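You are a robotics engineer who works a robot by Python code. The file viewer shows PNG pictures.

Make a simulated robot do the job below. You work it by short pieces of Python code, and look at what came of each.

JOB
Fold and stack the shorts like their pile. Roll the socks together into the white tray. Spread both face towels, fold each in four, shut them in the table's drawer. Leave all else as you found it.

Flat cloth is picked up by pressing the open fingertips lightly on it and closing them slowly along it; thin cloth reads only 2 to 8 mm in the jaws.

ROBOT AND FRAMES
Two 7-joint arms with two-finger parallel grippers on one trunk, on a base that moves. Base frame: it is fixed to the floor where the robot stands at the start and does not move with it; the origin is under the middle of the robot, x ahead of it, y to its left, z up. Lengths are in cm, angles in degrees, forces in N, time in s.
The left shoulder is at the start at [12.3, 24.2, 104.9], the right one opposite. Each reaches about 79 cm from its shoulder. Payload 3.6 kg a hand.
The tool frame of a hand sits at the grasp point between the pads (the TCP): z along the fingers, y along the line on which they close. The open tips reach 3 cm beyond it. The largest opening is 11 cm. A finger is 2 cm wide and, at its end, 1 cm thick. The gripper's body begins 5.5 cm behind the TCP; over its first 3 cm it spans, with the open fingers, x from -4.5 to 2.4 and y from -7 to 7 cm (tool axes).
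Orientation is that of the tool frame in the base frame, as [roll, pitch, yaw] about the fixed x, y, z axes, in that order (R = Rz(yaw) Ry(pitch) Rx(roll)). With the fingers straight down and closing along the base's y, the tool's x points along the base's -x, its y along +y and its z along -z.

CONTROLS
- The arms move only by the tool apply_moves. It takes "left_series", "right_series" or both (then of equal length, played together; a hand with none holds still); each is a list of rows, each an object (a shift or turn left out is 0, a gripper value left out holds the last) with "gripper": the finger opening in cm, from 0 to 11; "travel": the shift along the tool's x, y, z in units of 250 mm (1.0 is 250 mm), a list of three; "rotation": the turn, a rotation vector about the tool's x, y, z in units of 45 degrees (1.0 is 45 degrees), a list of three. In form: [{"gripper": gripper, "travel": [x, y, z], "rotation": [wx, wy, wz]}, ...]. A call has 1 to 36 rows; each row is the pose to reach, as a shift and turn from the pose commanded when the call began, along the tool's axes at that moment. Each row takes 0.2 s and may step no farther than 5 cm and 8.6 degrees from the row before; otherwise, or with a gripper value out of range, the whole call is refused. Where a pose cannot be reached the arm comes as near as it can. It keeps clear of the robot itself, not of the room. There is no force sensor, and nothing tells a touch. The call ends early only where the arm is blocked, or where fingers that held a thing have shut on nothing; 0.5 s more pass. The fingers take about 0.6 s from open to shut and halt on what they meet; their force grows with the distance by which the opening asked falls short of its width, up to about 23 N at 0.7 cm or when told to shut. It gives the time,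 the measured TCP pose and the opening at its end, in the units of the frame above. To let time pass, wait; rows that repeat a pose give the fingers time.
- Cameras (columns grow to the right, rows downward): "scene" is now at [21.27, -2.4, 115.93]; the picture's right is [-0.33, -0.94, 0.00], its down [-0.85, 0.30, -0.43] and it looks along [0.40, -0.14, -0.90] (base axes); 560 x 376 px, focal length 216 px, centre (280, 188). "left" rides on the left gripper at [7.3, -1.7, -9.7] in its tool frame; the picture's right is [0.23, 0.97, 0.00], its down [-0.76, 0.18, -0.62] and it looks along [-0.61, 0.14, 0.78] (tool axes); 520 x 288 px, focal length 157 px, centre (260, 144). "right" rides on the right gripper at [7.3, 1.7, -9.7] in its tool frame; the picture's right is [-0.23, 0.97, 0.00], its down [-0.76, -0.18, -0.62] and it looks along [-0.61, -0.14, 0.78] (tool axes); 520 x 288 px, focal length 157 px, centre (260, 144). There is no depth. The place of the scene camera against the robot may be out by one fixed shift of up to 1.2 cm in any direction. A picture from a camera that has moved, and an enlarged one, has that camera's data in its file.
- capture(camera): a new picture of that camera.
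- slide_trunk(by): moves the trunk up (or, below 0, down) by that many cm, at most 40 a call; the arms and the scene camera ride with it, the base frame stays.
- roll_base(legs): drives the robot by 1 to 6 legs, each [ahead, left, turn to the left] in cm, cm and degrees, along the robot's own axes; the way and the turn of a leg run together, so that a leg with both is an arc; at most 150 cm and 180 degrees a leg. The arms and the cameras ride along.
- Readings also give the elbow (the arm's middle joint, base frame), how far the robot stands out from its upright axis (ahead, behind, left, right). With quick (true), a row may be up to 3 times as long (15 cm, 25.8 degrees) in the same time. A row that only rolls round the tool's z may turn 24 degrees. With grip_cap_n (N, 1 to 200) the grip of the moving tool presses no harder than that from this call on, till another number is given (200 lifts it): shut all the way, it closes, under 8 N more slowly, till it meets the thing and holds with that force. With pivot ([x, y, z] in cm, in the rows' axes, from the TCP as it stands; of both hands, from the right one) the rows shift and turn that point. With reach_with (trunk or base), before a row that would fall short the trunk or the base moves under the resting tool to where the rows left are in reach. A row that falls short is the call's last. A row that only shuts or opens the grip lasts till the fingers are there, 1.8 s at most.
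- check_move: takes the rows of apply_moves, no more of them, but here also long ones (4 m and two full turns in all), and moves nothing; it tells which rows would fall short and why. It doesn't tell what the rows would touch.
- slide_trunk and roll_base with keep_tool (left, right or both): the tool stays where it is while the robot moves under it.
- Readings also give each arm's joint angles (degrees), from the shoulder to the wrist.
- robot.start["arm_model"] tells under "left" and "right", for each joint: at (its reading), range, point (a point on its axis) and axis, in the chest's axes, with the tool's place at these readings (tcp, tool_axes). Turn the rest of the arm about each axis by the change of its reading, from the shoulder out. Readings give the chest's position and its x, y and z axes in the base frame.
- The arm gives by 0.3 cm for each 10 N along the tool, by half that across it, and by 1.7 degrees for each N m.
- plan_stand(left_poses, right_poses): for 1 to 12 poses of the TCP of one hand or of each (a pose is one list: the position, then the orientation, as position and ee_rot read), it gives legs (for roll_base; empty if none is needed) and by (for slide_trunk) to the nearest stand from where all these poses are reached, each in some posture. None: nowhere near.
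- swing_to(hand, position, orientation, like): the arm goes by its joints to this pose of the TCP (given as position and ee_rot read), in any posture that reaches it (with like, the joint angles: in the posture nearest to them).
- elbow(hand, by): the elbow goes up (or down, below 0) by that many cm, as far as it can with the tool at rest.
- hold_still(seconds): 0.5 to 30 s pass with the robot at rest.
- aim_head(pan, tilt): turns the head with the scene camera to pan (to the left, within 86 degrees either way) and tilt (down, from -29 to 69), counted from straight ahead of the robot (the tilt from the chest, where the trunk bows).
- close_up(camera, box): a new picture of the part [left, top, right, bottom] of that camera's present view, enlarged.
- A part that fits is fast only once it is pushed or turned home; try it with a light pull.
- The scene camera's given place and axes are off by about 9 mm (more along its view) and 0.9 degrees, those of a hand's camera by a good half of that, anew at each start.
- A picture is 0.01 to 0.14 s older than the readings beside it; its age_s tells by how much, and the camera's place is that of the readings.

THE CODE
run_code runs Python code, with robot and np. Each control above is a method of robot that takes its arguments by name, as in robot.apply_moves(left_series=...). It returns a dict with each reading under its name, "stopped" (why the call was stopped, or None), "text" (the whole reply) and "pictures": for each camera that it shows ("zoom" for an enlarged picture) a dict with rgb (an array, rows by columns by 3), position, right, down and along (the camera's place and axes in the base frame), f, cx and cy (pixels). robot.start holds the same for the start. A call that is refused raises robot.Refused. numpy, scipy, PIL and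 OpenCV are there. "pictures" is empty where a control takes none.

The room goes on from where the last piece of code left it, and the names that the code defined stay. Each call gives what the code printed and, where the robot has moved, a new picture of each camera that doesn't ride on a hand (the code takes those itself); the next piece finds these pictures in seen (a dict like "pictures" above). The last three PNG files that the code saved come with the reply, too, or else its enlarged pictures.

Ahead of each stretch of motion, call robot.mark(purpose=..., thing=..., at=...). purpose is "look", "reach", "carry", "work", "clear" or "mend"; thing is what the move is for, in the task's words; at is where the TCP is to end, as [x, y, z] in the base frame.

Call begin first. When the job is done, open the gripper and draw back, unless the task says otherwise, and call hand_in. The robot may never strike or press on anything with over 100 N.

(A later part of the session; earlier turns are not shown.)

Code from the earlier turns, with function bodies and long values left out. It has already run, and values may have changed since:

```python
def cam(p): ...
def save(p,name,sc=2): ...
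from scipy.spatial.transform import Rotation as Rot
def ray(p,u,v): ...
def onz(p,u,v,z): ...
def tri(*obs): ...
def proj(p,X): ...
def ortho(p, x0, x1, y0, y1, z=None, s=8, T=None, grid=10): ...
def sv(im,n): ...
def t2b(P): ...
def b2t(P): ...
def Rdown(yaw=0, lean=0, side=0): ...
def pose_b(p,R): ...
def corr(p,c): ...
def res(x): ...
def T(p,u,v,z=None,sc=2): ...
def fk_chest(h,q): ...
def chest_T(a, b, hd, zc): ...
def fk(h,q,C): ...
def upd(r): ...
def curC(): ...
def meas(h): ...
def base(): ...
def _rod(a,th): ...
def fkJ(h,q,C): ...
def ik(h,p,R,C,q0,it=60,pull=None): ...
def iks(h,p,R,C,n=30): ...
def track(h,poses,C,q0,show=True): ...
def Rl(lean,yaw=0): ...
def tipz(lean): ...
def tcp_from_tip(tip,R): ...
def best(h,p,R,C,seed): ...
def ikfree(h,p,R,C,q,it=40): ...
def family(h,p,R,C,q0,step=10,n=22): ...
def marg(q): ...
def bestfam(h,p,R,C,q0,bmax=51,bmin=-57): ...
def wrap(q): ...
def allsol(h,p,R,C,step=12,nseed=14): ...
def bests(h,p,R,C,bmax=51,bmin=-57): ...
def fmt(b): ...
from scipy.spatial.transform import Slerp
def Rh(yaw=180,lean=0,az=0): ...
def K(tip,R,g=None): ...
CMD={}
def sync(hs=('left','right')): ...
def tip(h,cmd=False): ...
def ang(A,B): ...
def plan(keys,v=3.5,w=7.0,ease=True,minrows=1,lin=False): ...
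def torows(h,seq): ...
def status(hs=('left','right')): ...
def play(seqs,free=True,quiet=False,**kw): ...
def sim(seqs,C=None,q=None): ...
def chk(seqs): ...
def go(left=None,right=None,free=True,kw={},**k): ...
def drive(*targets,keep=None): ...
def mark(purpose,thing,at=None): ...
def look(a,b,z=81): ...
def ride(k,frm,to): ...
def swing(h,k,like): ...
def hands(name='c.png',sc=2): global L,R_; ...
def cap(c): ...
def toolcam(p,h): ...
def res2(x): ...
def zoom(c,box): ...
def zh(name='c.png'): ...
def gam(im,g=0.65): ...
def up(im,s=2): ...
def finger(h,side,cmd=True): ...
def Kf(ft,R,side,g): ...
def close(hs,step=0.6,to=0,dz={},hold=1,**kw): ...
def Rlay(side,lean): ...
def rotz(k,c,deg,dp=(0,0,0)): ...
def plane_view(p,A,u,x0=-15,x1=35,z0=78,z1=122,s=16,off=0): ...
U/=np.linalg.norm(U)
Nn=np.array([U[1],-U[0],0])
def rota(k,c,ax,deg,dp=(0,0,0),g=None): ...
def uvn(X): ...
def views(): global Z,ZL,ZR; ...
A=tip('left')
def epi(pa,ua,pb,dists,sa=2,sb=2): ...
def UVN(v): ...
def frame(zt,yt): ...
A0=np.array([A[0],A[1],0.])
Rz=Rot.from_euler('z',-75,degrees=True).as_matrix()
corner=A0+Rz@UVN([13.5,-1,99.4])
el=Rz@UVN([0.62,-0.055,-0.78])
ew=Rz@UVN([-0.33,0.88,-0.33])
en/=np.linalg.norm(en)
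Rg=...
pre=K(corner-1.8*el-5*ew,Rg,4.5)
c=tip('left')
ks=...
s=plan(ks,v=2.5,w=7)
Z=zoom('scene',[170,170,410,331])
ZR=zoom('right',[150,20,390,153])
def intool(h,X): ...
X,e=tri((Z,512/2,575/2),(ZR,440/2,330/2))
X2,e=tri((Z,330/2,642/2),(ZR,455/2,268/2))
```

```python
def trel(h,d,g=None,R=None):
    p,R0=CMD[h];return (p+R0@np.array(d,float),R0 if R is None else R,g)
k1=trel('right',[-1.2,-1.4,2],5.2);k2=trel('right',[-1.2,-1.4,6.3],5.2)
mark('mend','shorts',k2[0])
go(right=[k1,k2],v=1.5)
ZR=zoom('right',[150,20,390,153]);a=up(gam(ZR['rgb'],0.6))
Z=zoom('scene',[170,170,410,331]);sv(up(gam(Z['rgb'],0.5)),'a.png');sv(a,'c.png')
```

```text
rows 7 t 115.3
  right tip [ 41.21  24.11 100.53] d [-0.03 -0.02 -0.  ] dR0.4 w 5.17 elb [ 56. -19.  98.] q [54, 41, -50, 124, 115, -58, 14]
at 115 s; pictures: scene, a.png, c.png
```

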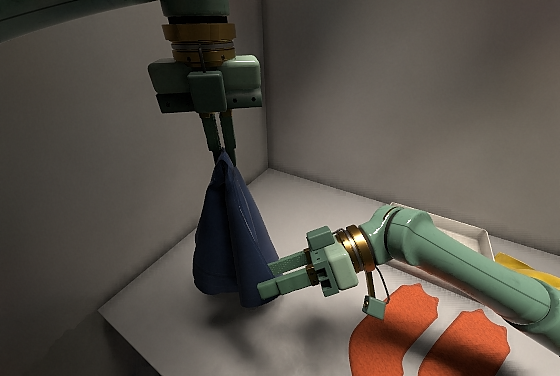

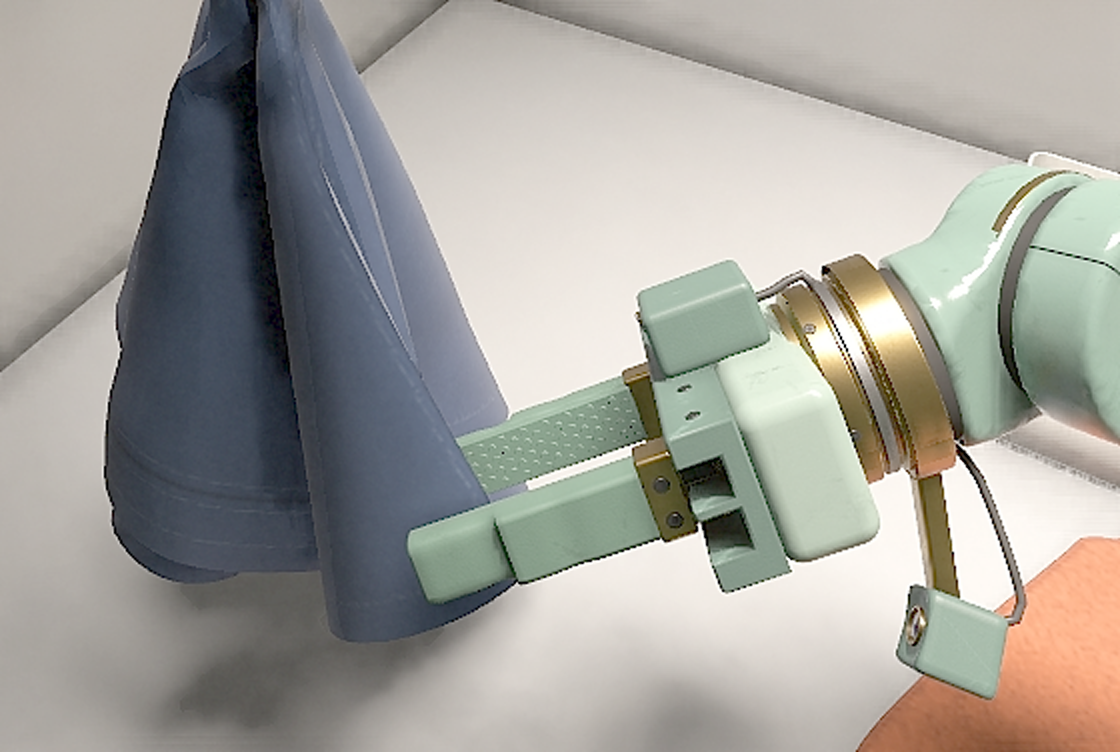

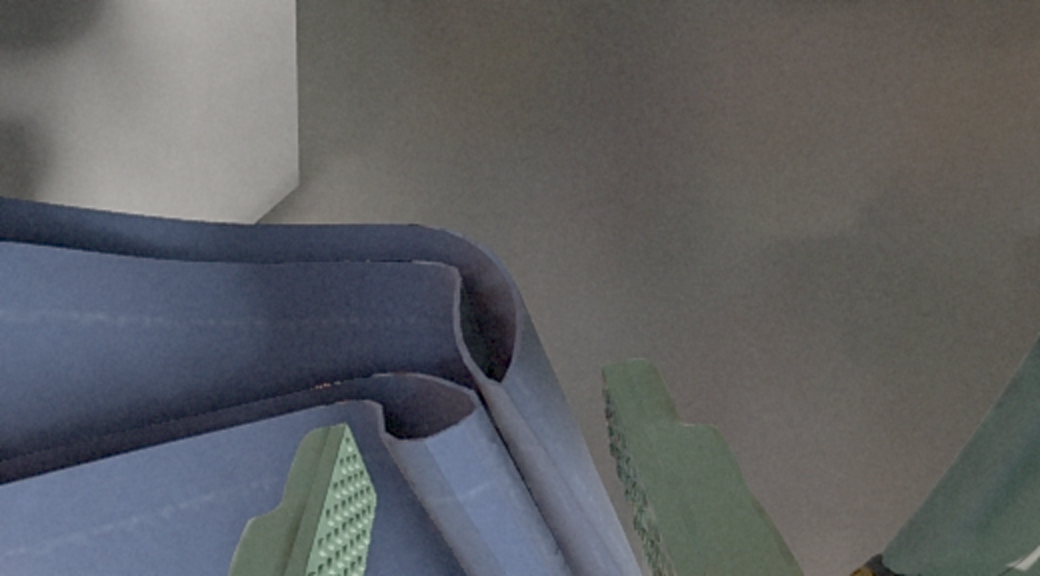

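```python
go(right=[trel('right',[-0.7,0,0.3],3),trel('right',[-0.7,0,0.4],0)],v=0.3,minrows=5)
ZR=zoom('right',[150,20,390,153]);sv(up(gam(ZR['rgb'],0.6)),'c.png');Z=zoom('scene',[170,170,410,331]);sv(up(gam(Z['rgb'],0.5)),'a.png');status()
```

```text
rows 6 t 118.4
  right tip [ 41.22  24.81 101.03] d [0.06 0.01 0.09] dR0.2 w 0.41 elb [ 57. -19.  99.] q [55, 40, -50, 123, 115, -58, 15]
  left tip [ 46.01  33.09 115.92] d [-0.01 -0.01  0.01] dR0.1 w 0.61 elb [ 21.  46. 130.] q [129, 18, -88, 83, -110, 128, 28]
  right tip [ 41.22  24.81 101.03] d [0. 0. 0.] dR0.0 w 0.41 elb [ 57. -19.  99.] q [55, 40, -50, 123, 115, -58, 15]
at 119 s; pictures: scene, c.png, a.png
```

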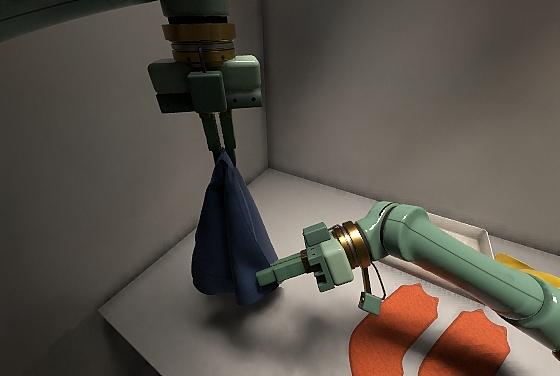

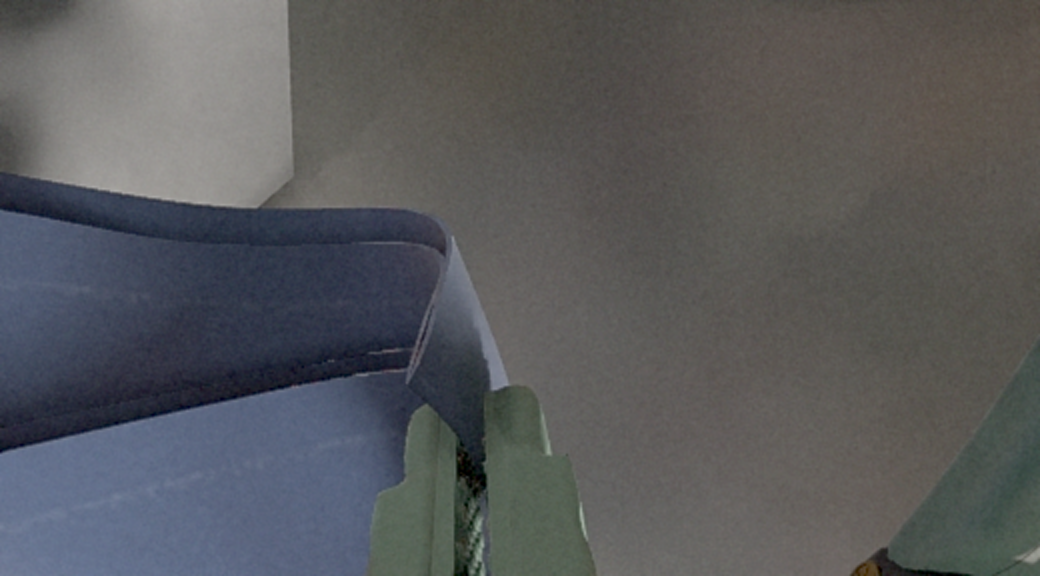

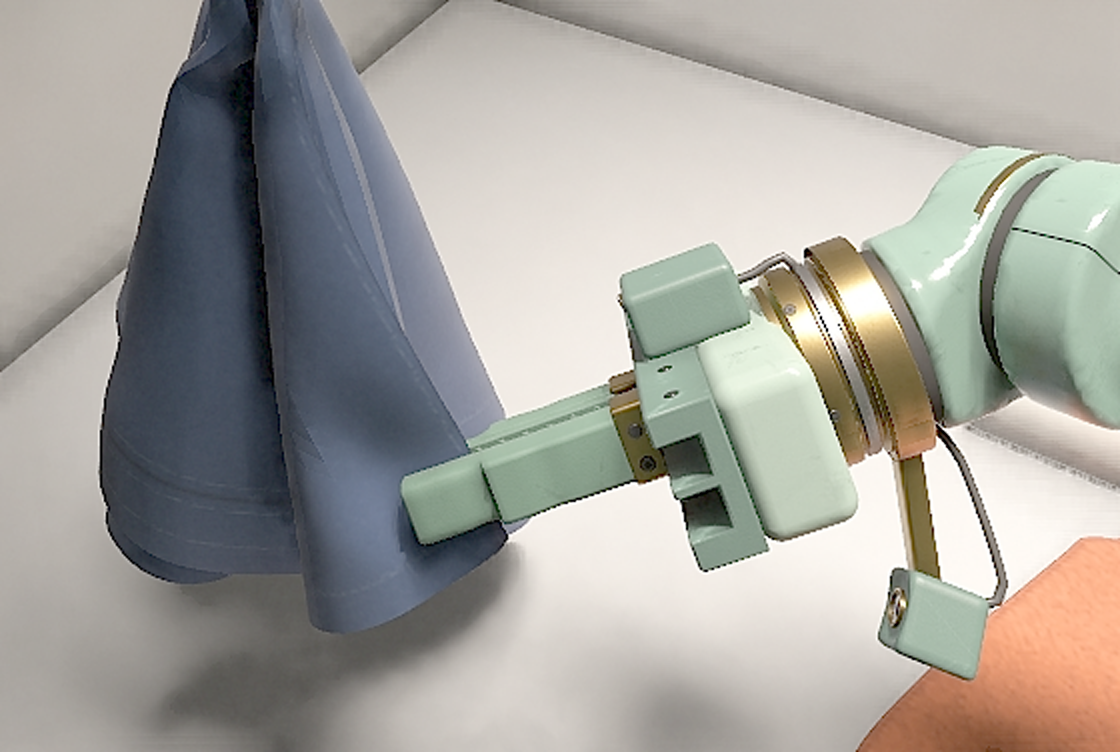

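```python
A=tip('left');d0=tip('right')-A;print(np.linalg.norm(d0))
Z_=np.array([0,0,1.])
def Rxz(xt,zt):
    z=np.array(zt,float);z/=np.linalg.norm(z);x=np.array(xt,float);x-=z*(x@z);x/=np.linalg.norm(x);return np.stack([x,np.cross(z,x),z],1)
Rt=Rxz(U,-Z_-0.45*U)
d1=17.3*np.array(U*np.cos(0.15)-Z_*np.sin(0.15));dm=(d0+d1);dm*=17.3/np.linalg.norm(dm)
Rm=Slerp([0,1],Rot.from_matrix([CMD['right'][1],Rt]))(0.5).as_matrix()
mark('mend','shorts',A+d1+np.array([0,0,23]))
s=plan(dict(right=[K(A+dm,Rm),K(A+d1,Rt)]),v=2,w=6);sim(s);chk(s);play(s)
r=upd(robot.slide_trunk(by=20));print(r['stopped']);sync();status();print(curC()[0])
S=cap('scene');sv(up(gam(S['rgb'],0.55)),'a.png');hands()
```

```text
17.69192196099695
   right 0 [ 44.  22. 102.] [ 56.  40. -50. 122. 117. -61.  14.] err0.0 elb [ 57. -19.  99.]
   right 2 [ 47.  20. 104.] [ 63.  43. -50. 118. 127. -72.  11.] err0.0 elb [ 59. -19. 102.]
   right 4 [ 50.  19. 106.] [ 72.  44. -51. 113. 135. -84.   9.] err0.0 elb [ 60. -18. 106.]
   right 6 [ 53.  19. 108.] [ 81.  42. -54. 107. 141. -96.   8.] err0.0 elb [ 61. -17. 109.]
   right 8 [ 55.  19. 111.] [  91.   39.  -58.   99.  147. -108.    8.] err0.0 elb [ 62. -15. 113.]
   right 10 [ 58.  19. 114.] [ 100.   35.  -61.   91.  151. -119.    7.] err0.0 elb [ 62. -12. 117.]
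   right 12 [ 59.  20. 116.] [ 105.   32.  -64.   85.  154. -126.    6.] err0.0 elb [ 61. -11. 119.]
   right max elbow b -11 min -19, minz 99 maxerr 0.0 minmarg 10
every row is in reach
rows 13 t 121.5
  right tip [ 58.01  20.92 113.3 ] d [-0.04 -0.02 -0.03] dR0.4 w 0.41 elb [ 61. -11. 119.] q [106, 32, -64, 86, 154, -125, 5]
None
  left tip [ 46.09  33.06 135.86] d [0. 0. 0.] dR0.0 w 0.61 elb [ 18.  40. 152.] q [126, 13, -102, 69, -100, 120, 20]
  right tip [ 58.01  21.   133.23] d [0. 0. 0.] dR0.0 w 0.41 elb [ 57. -11. 142.] q [102, 27, -72, 70, 153, -123, -7]
[ 11.22   1.26 135.52]
at 125 s; pictures: scene, a.png, c.png
```

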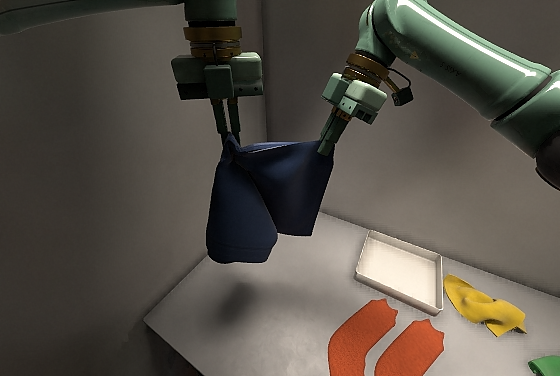

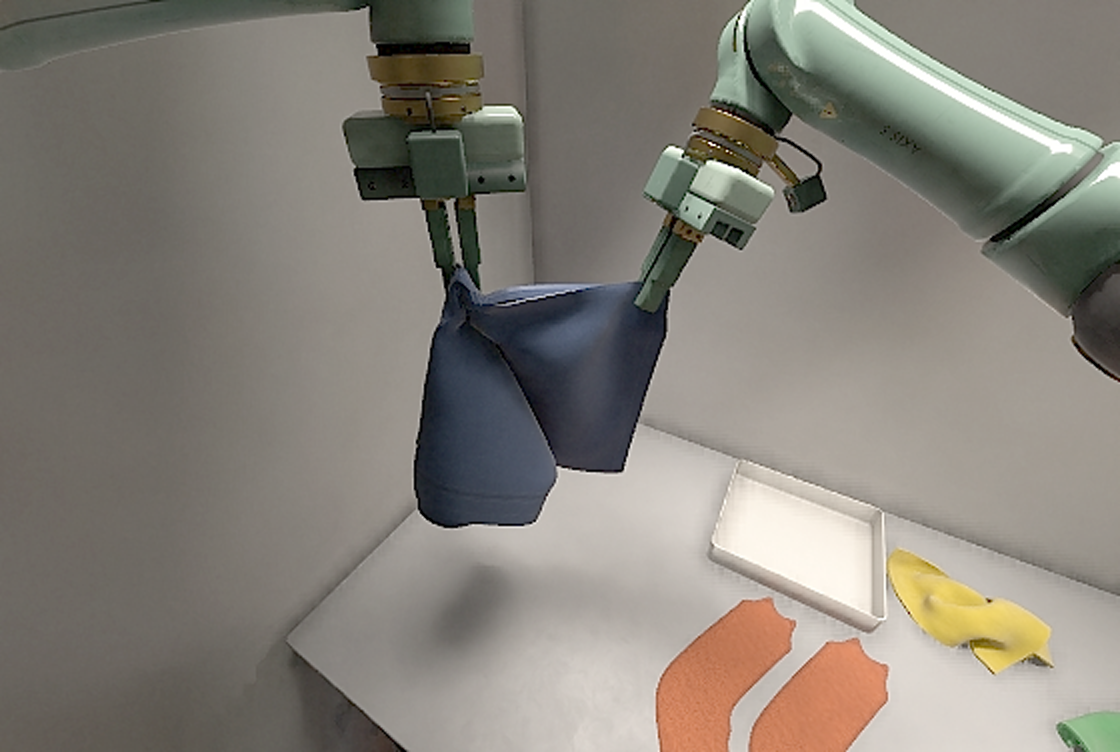

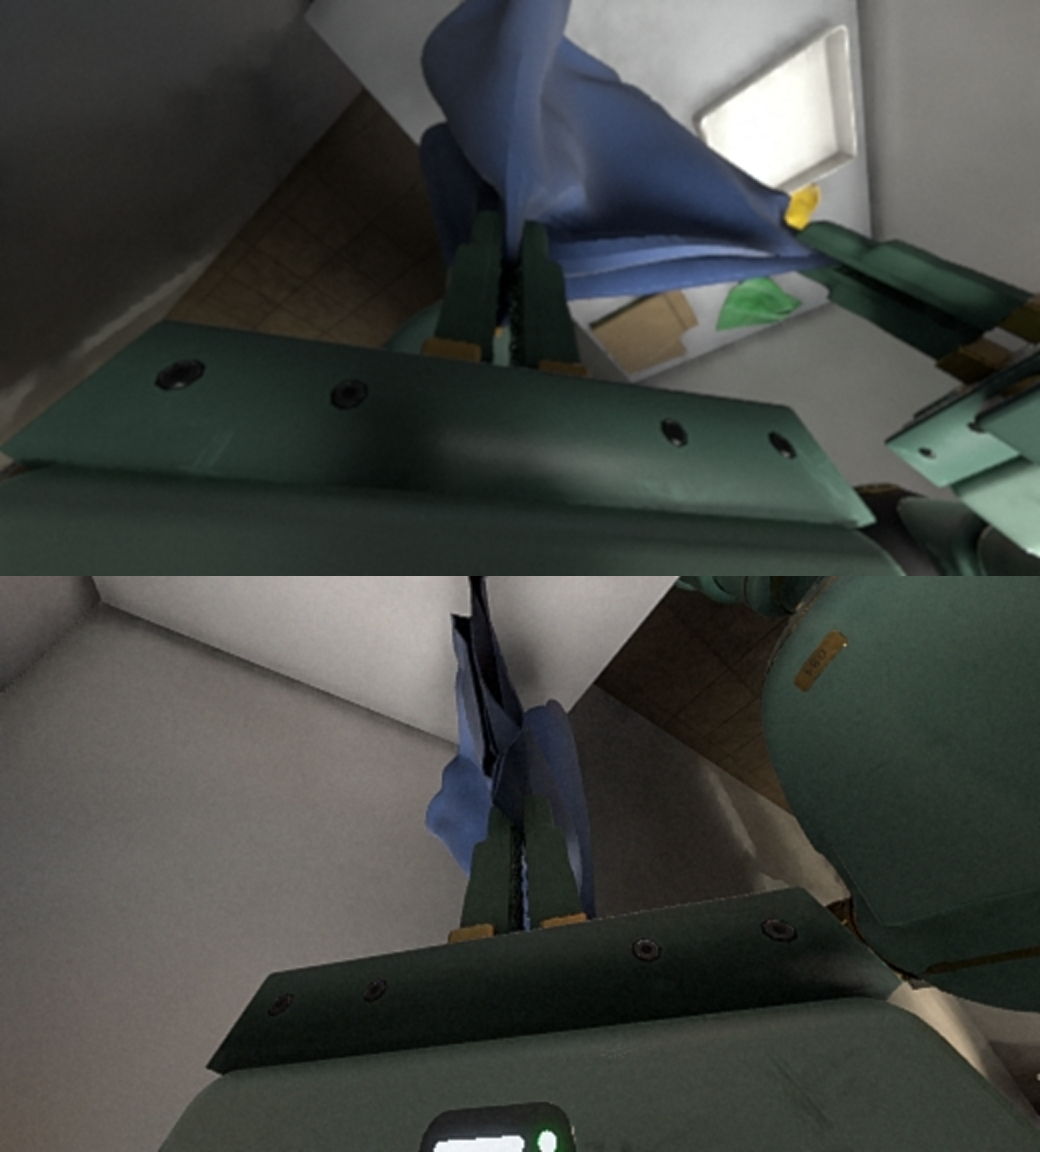

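```python
B=tip('right')
l1=B+17*(-U*np.cos(0.6)-Z_*np.sin(0.6))
Rl_=CMD['left'][1]
Rl1=Rot.from_rotvec(np.radians(25)*Nn).as_matrix()@Rl_
print(Rl1[:,2],U)
mark('mend','shorts',l1)
s=plan(dict(left=[K(l1,Rl1)],right=[K(B+np.array([0,0,2]),Rxz(U,-Z_-0.8*U))]),v=2.5,w=5);sim(s);chk(s);play(s)
go(left=[trel('left',[0,0,-0.3],3),trel('left',[0,0,-4],4.5)],v=[0.2,2])
S=cap('scene');sv(up(gam(S['rgb'],0.55)),'a.png');hands()
```

```text
[ 0.32 -0.29 -0.9 ] [ 0.7  -0.71  0.  ]
   left 0 [ 46.  33. 138.] [ 124.   14. -100.   72. -100.  117.   23.] err0.0 elb [ 18.  41. 151.]
   left 1 [ 46.  33. 136.] [ 121.   17.  -97.   76. -100.  112.   28.] err0.0 elb [ 18.  43. 150.]
   left 2 [ 46.  33. 134.] [ 116.   21.  -94.   81. -100.  105.   34.] err0.0 elb [ 17.  45. 147.]
   left 3 [ 47.  32. 131.] [ 111.   24.  -91.   86. -100.   99.   38.] err0.0 elb [ 16.  46. 145.]
   left 4 [ 47.  32. 129.] [ 107.   27.  -89.   90. -101.   92.   42.] err0.0 elb [ 16.  48. 143.]
   left 5 [ 47.  32. 127.] [ 103.   29.  -88.   92. -101.   87.   44.] err0.0 elb [ 15.  49. 141.]
   left 6 [ 47.  32. 126.] [ 101.   30.  -87.   94. -101.   85.   45.] err0.0 elb [ 15.  49. 140.]
   left max elbow b 49 min 41, minz 140 maxerr 0.0 minmarg 37
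   right 0 [ 59.  20. 136.] [ 102.   27.  -71.   70.  153. -122.   -7.] err0.0 elb [ 57. -11. 141.]
   right 1 [ 59.  20. 136.] [ 101.   28.  -70.   70.  154. -122.   -8.] err0.0 elb [ 57. -11. 141.]
   right 2 [ 59.  20. 137.] [ 101.   28.  -69.   70.  155. -121.   -9.] err0.0 elb [ 57. -12. 141.]
   right 3 [ 59.  20. 137.] [ 100.   29.  -68.   69.  156. -120.  -10.] err0.0 elb [ 57. -12. 140.]
   right 4 [ 59.  20. 137.] [  99.   30.  -67.   69.  156. -119.  -11.] err0.0 elb [ 57. -12. 140.]
   right 5 [ 59.  20. 137.] [  98.   30.  -66.   69.  157. -118.  -12.] err0.0 elb [ 57. -12. 140.]
   right 6 [ 59.  20. 138.] [  98.   30.  -65.   69.  157. -118.  -12.] err0.0 elb [ 57. -12. 139.]
   right max elbow b -11 min -12, minz 139 maxerr 0.0 minmarg 7
every row is in reach
rows 7 t 126.9
  left tip [ 48.15  30.83 124.06] d [-0.01 -0.11  0.41] dR0.8 w 0.65 elb [ 15.  49. 140.] q [101, 30, -87, 94, -101, 84, 45]
  right tip [ 57.93  21.08 135.09] d [-0.06  0.1  -0.14] dR0.5 w 0.37 elb [ 57. -12. 139.] q [98, 30, -65, 68, 158, -118, -12]
rows 5 t 128.7
  left tip [ 46.76  32.13 127.43] d [-0.03  0.11 -0.2 ] dR0.8 w 4.45 elb [ 13.  49. 142.] q [105, 32, -86, 93, -99, 90, 42]
at 129 s; pictures: scene, a.png, c.png
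```

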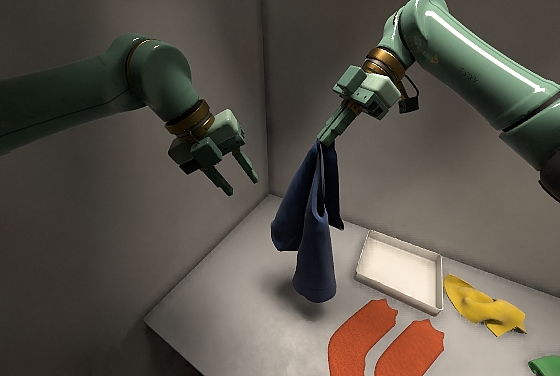

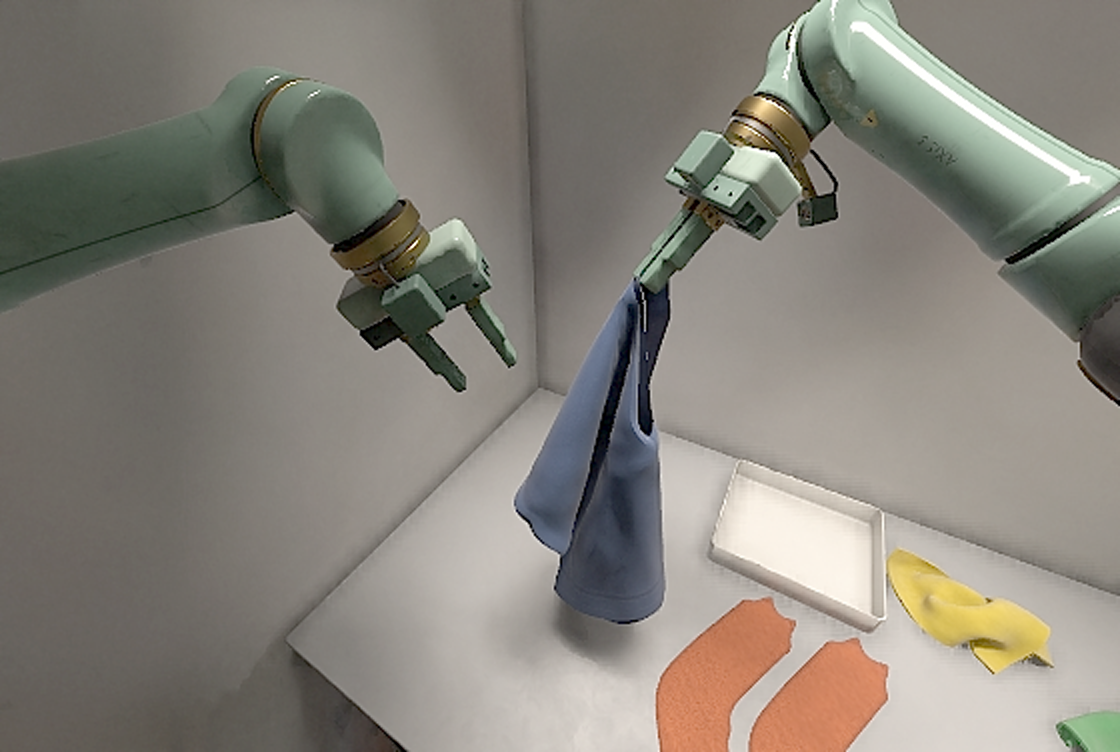

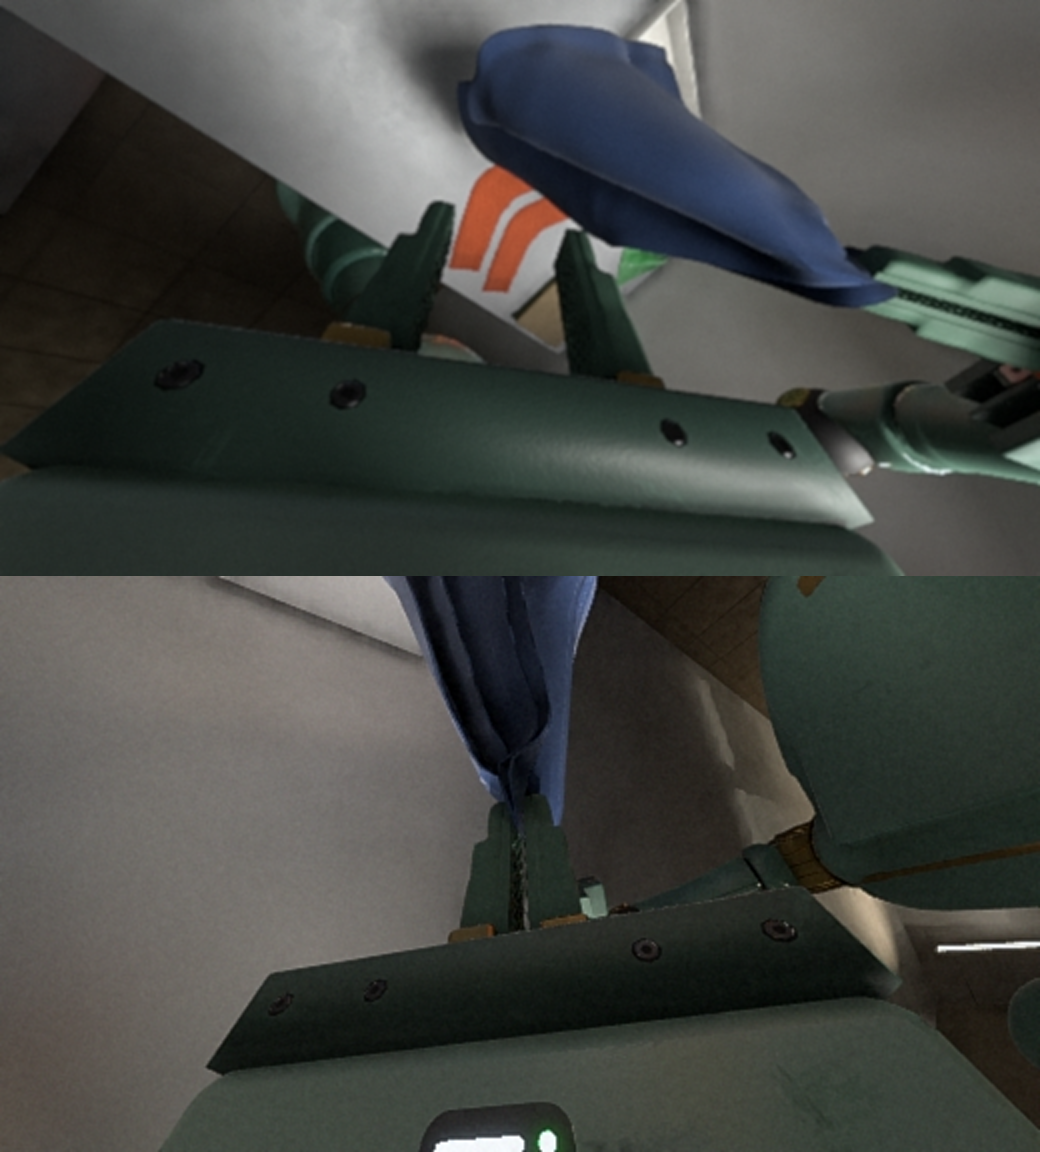

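```python
Z=zoom('scene',[200,120,420,320]);Z2=zoom('scene',[290,120,360,167])
sv(np.hstack([up(gam(Z['rgb'],0.5))]),'a.png');sv(up(gam(Z2['rgb'],0.5)),'b.png')
ZL=zoom('left',[210,0,480,170]);ZR=zoom('right',[170,0,370,140]);sv(np.vstack([up(gam(ZL['rgb'])),up(gam(ZR['rgb']))]),'c.png')
```

```text
at 132 s; pictures: a.png, b.png, c.png
```

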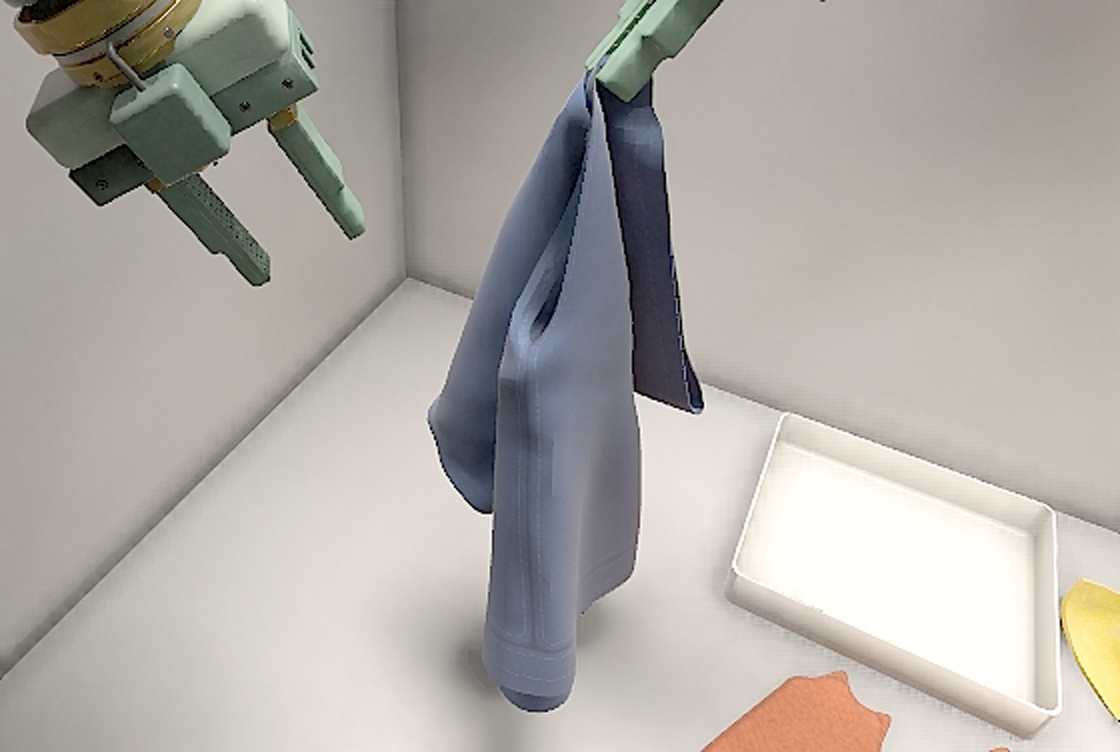

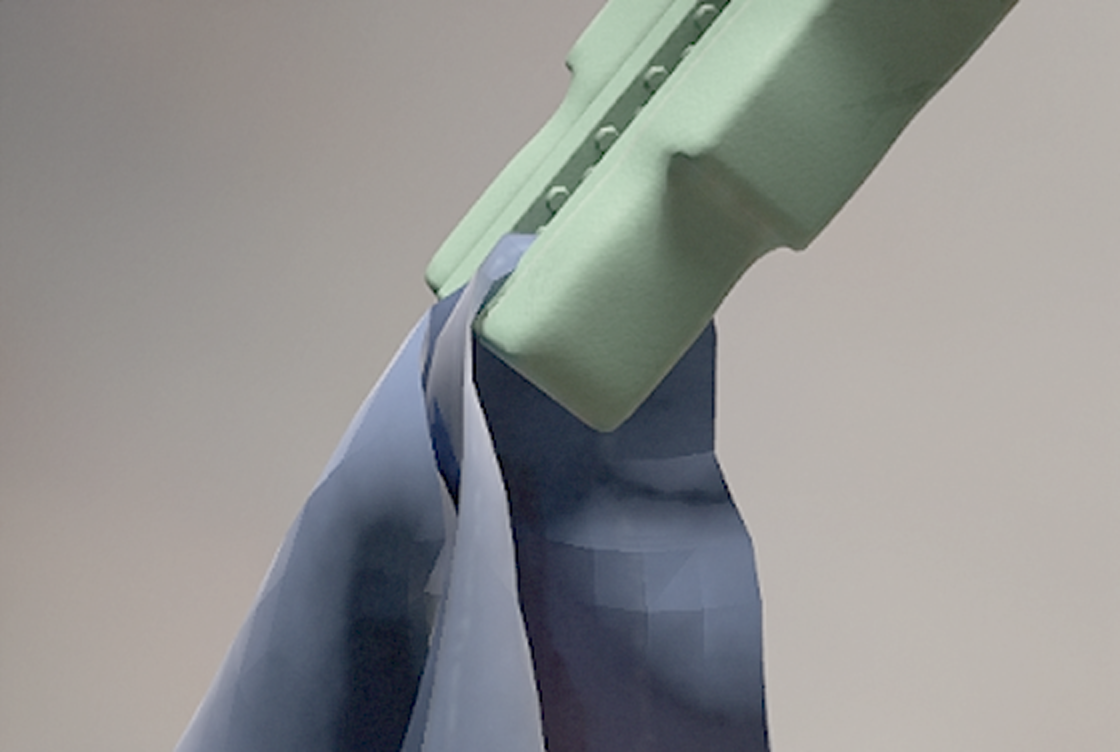

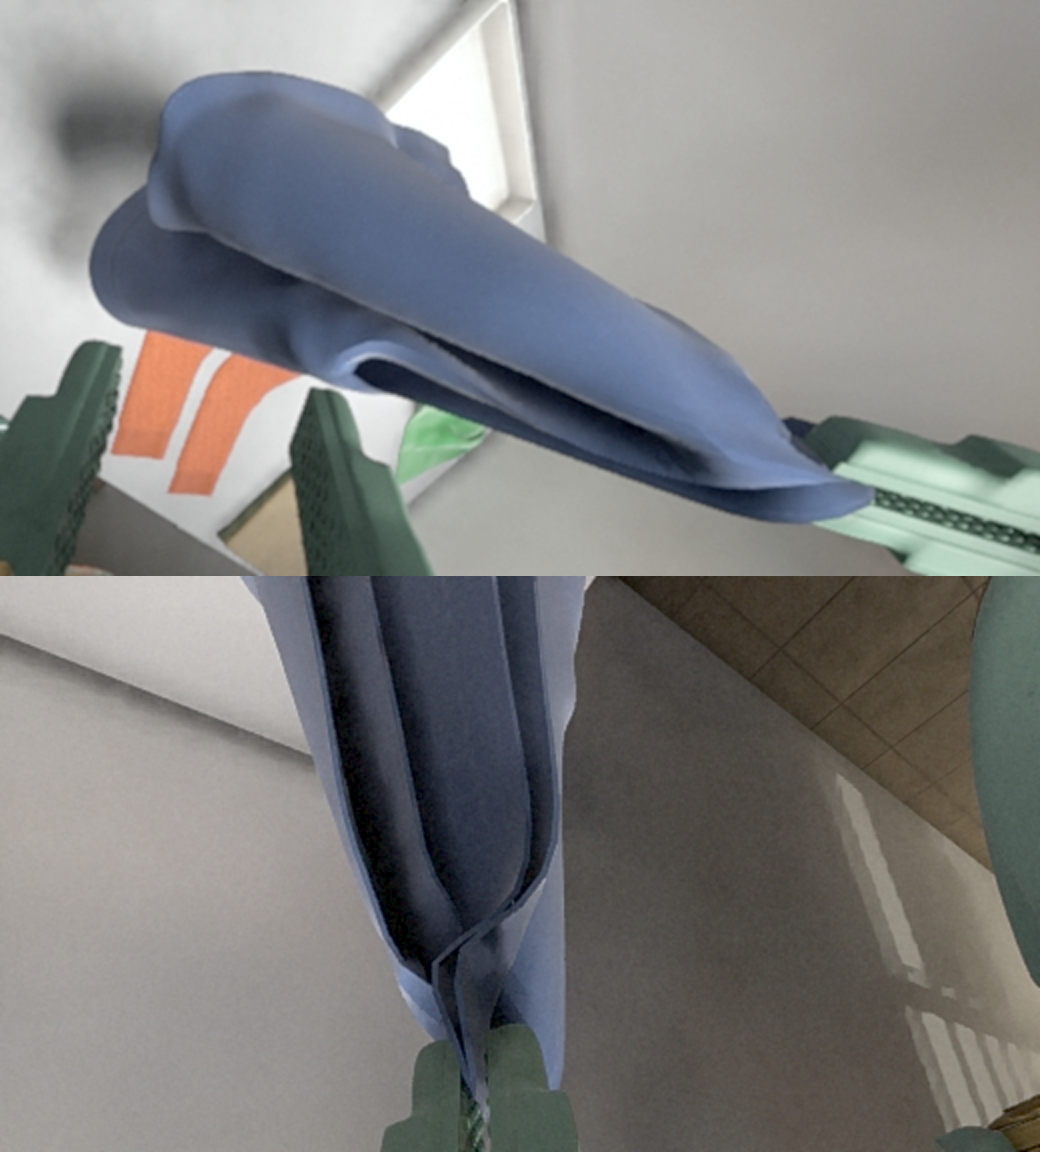

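```python
upd(robot.hold_still(seconds=2))
Z=zoom('scene',[200,180,420,328]);sv(up(gam(Z['rgb'],0.5)),'a.png')
ZL=zoom('left',[190,0,430,133]);sv(up(gam(ZL['rgb'])),'c.png')
```

```text
at 137 s; pictures: scene, a.png, c.png
```

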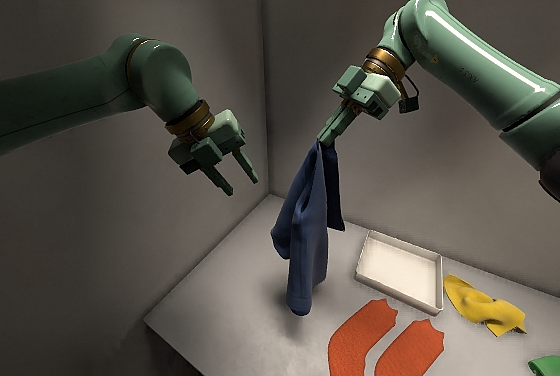

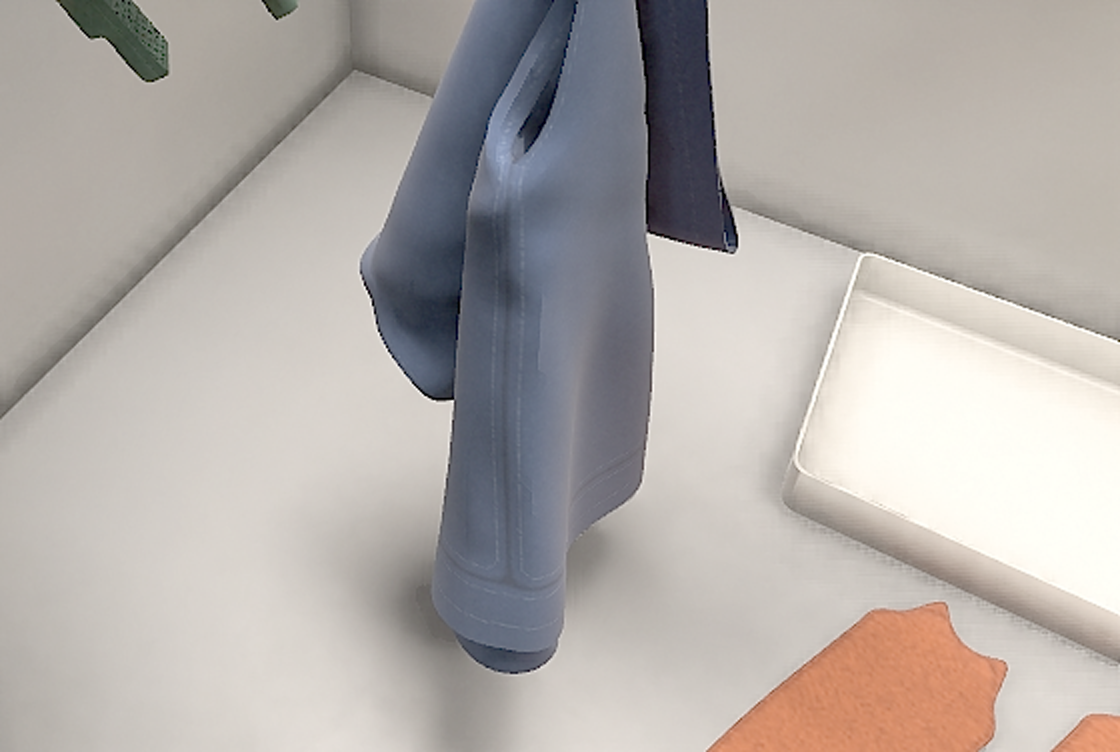

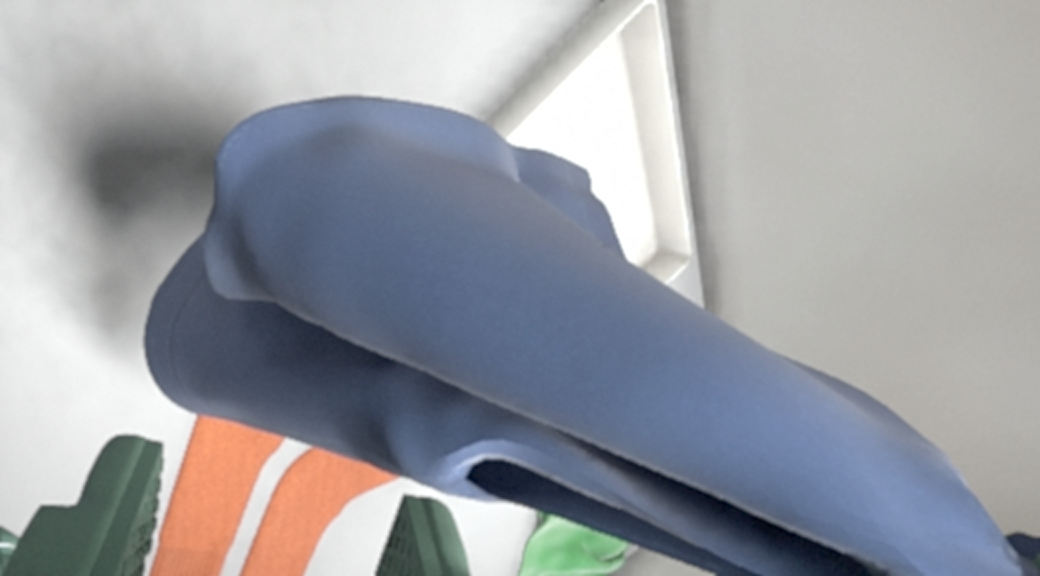

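```python
Xc,e=tri((Z,517/2,162/2),(ZL,469/2,478/2));Xc=b2t(Xc);print('crotch',Xc,e)
Xw,e=tri((Z,503/2,643/2),(ZL,178/2,400/2));Xw=b2t(Xw);print('waist',Xw,e,np.linalg.norm(Xw-Xc),np.linalg.norm(Xw-tip('right')))
o,d=ray(Z,503/2,643/2)
for t in(66,68,70,72): X=b2t(o+t*d);print(X,np.linalg.norm(X-Xc))
for z in (88,90): print([T(Z,u,v,z) for u,v in[(435,605),(563,625),(570,548),(640,490)]])
print(curC()[0])
```

```text
crotch [ 52.51  21.43 120.8 ] [0.4279892566492338, 0.4279892566492359]
waist [46.12 17.97 94.91] [0.8098173988788225, 0.8098173988788165] 26.88477516767213 42.19474040600507
[48.   17.99 92.32] 29.039768698694512
[48.81 18.29 90.51] 30.672415002183605
[49.61 18.6  88.7 ] 32.346343194535585
[50.42 18.9  86.9 ] 34.05546643420377
[array([49.84, 23.07, 88.  ]), array([52.56, 16.21, 88.  ]), array([56.97, 17.72, 88.  ]), array([62.74, 15.44, 88.  ])]
[array([48.95, 22.6 , 90.  ]), array([51.58, 15.95, 90.  ]), array([55.86, 17.41, 90.  ]), array([61.44, 15.21, 90.  ])]
[ 11.17   1.24 135.53]
at 137 s; pictures: none, as the robot has not moved
```

```python
def dirv(az,el): return np.array([np.cos(np.radians(el))*np.cos(np.radians(az)),np.cos(np.radians(el))*np.sin(np.radians(az)),np.sin(np.radians(el))])
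Rg=Rxz(Z_,dirv(20,-15));Pg=np.array([52.3,19.6,94.3])
pre=K(Pg-6.5*Rg[:,2]+np.array([0,0,1]),Rg,9)
Rm=Slerp([0,1],Rot.from_matrix([CMD['left'][1],Rg]))(0.6).as_matrix()
s=plan(dict(left=[K([43,27,106],Rm,7),pre,K(Pg,Rg,9)]),v=3.5,w=7);sim(s);chk(s)
```

```text
left 0 [ 45.  33. 129.] [ 104.   34.  -86.   98. -101.   86.   45.] err0.0 elb [ 13.  50. 141.]
   left 2 [ 43.  32. 122.] [  99.   39.  -91.  114. -118.   76.   59.] err0.0 elb [ 10.  51. 139.]
   left 4 [ 41.  30. 116.] [  94.   38. -101.  126. -147.   73.   77.] err0.0 elb [ 11.  51. 136.]
   left 7 [ 41.  26. 107.] [ 108.   22. -127.  127. -162.   65.  107.] err5.6 elb [ 18.  47. 142.]
   left 9 [ 42.  21. 102.] [ 102.   13. -127.  120. -162.   65.  104.] err11.0 elb [ 21.  44. 139.]
   left 11 [43. 16. 98.] [  94.    4. -127.  108. -162.   65.  101.] err15.4 elb [ 25.  40. 135.]
   left 14 [50. 19. 95.] [  88.    4. -127.   93. -162.   51.  101.] err15.2 elb [ 24.  40. 131.]
   left max elbow b 51 min 40, minz 131 maxerr 15.8 minmarg 2
left hand would fall short: row 7, 8, 9, 10, 11, 12, 13, 14, 15, 16 (row 7: joint 5 at its end (1 is at the shoulder); short by 2.8 cm and 6.0 degrees; another posture of the arm reaches the last pose; with reach_with the robot looks for a place from which the rows are in reach)
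at 139 s; pictures: scene
```

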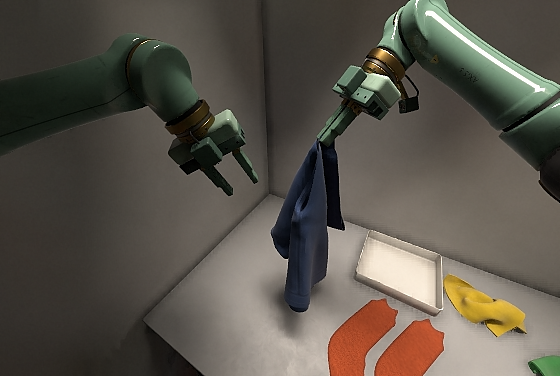

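```python
C=curC()
for az,el in [(20,-15),(-10,-20),(-30,-20)]:
    R=Rxz(Z_,dirv(az,el))
    for P in (Pg-6.5*R[:,2],Pg): print(az,el,[fmt(b) for b in bests('left',K(P,R)[0],R,C)])
print('spread',[fmt(b) for b in bests('left',K([45,40,114],Rxz(U,-Z_))[0],Rxz(U,-Z_),C)])
for zc in(135.5,120):
  C4=chest_T(-12,5,10,zc)
  for nm,P,R in [('hang',[55,48,110],Rxz([0,-1,0],dirv(0,-60))),('laid',[32,48,83],Rxz([0,-1,0],dirv(0,-35)))]:
    print(zc,nm,[fmt(b) for b in bests('left',K(P,R)[0],R,C4)])
```

```text
20 -15 [' m33 [30,10,-94,94,105,88,67] el[9,33,108]        ', ' m33 [26,10,-88,94,-28,-84,-66] el[8,32,107]      ']
20 -15 [' m28 [33,5,-90,80,111,76,76] el[12,31,109]        ', ' m28 [34,5,-91,80,-25,-77,-61] el[13,32,109]      ']
-10 -20 [' m36 [52,29,-107,104,128,49,86] el[9,45,116]      ', ' m39 [32,30,-81,104,-22,-36,-97] el[3,41,111]     ']
-10 -20 [' m34 [53,18,-105,88,130,43,93] el[14,41,115]      ', ' m42 [41,20,-90,88,-28,-34,-84] el[10,39,112]     ']
-30 -20 [' m49 [37,34,-77,95,-114,7,-27] el[4,44,113]       ', ' m49 [50,34,-95,95,-66,-7,-59] el[7,46,117]       ']
-30 -20 [' m45 [45,22,-86,81,-117,0,-15] el[10,41,113]      ', ' m45 [47,22,-90,81,-84,-3,-45] el[11,42,114]      ']
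spread [' m46 [99,24,-100,81,-114,101,-56] el[17,47,139]   ', ' m18 [74,20,-60,81,123,-141,-153] el[18,46,128]   ']
135.5 hang [' none                                             ', ' none                                             ']
135.5 laid [' m30 [3,21,-4,70,-134,25,-133] el[-12,41,106]     ', ' m59 [8,36,-31,70,31,-11,106] el[-11,47,110]      ']
120 hang [' m44 [111,30,-101,46,-103,77,-106] el[15,48,126]  ', ' m44 [89,23,-37,46,80,-105,122] el[17,45,118]     ']
120 laid [' m6 [96,-13,140,112,131,100,97] el[21,30,117]     ', ' m31 [-4,41,-4,112,42,-46,113] el[-15,50,96]      ']
at 139 s; pictures: none, as the robot has not moved
```

```python
B=tip('right');B0=np.array([B[0],B[1],0])
Rz=Rot.from_euler('z',-55,degrees=True).as_matrix()
Pg=B0+Rz@(np.array([52.3,19.6,94.3])-B0)+np.array([0,0,1.5]);Rg=Rxz(Z_,dirv(-35,-22));print(Pg)
pre=K(Pg-10*Rg[:,2],Rg,9)
Rm=Slerp([0,1],Rot.from_matrix([CMD['left'][1],Rg]))(0.55).as_matrix()
s=plan(dict(left=[K([44,34,112],Rm,7),pre],right=[rotz(CMD['right'],B,-28,(0,0,0.7)),rotz(CMD['right'],B,-55,(0,0,1.5))]),v=2.5,w=5);sim(s);chk(s)
```

```text
[53.63 24.92 95.8 ]
   left 0 [ 46.  33. 129.] [104.  33. -86.  95. -99.  88.  41.] err0.0 elb [ 13.  50. 141.]
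   left 3 [ 44.  34. 125.] [  97.   42.  -86.  107. -105.   75.   38.] err0.0 elb [  9.  52. 138.]
   left 6 [ 43.  35. 120.] [  88.   48.  -87.  114. -111.   60.   32.] err0.0 elb [  5.  53. 134.]
   left 9 [ 42.  35. 115.] [  78.   52.  -88.  116. -116.   44.   23.] err0.0 elb [  3.  53. 130.]
   left 12 [ 42.  35. 110.] [  70.   52.  -91.  111. -113.   26.    8.] err0.0 elb [  2.  52. 127.]
   left 15 [ 43.  33. 104.] [ 62.  48. -92. 103. -81.  12. -36.] err0.0 elb [  3.  51. 124.]
   left 18 [ 44.  32. 101.] [ 43.  41. -72.  93. -67.  23. -77.] err0.0 elb [  2.  47. 117.]
   left max elbow b 53 min 47, minz 117 maxerr 0.0 minmarg 28
   right 0 [ 59.  20. 137.] [  98.   30.  -65.   69.  157. -117.  -12.] err0.0 elb [ 57. -13. 139.]
   right 3 [ 59.  20. 138.] [  97.   34.  -65.   76.  151. -110.   -6.] err0.0 elb [ 58. -14. 139.]
   right 6 [ 59.  19. 138.] [  98.   36.  -66.   82.  144. -103.    1.] err0.0 elb [ 58. -16. 139.]
   right 9 [ 59.  19. 138.] [ 99.  39. -67.  88. 138. -97.  10.] err0.0 elb [ 58. -17. 140.]
   right 12 [ 58.  19. 138.] [101.  41. -69.  93. 131. -93.  21.] err0.0 elb [ 58. -18. 140.]
   right 15 [ 58.  19. 139.] [103.  42. -72.  98. 125. -90.  34.] err0.0 elb [ 57. -19. 141.]
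   right 18 [ 58.  19. 139.] [106.  42. -74. 101. 121. -89.  45.] err0.0 elb [ 57. -19. 142.]
   right max elbow b -13 min -19, minz 139 maxerr 0.0 minmarg 7
every row is in reach
at 141 s; pictures: scene
```

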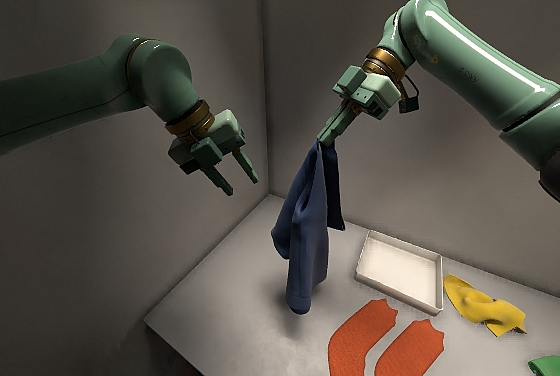

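```python
mark('mend','shorts',pre[0]+np.array([0,-3.5,0]))
b0=base();drive((b0[0],b0[1]-3.5,b0[2]));db=np.r_[base()[:2]-b0[:2],0]
B=tip('right');Pg=Pg+db;pre=K(Pg-10*Rg[:,2],Rg,9)
s=plan(dict(left=[K(np.array([44,34,112])+db,Rm,7),pre],right=[rotz(CMD['right'],B,-28,(0,0,0.7)),rotz(CMD['right'],B,-55,(0,0,1.5))]),v=2.5,w=5);play(s)
upd(robot.hold_still(seconds=3))
Z=zoom('scene',[170,200,410,361]);sv(up(gam(Z['rgb'],0.5)),'a.png')
ZL=cap('left');sv(up(gam(ZL['rgb'])),'c.png')
```

```text
base [ 9.97 -3.25 35.1 ] None [59.0, 32.0, 45.0, 45.0]
rows 19 t 147.1
  left tip [45.68 26.45 99.57] d [-0.03 -0.11  0.02] dR0.1 w 8.87 elb [  2.  44. 117.] q [42, 42, -73, 94, -68, 22, -76]
  right tip [ 58.07  17.61 136.8 ] d [-0.07 -0.13  0.01] dR0.2 w 0.37 elb [ 57. -22. 142.] q [106, 42, -74, 101, 121, -90, 45]
at 150 s; pictures: scene, a.png, c.png
```

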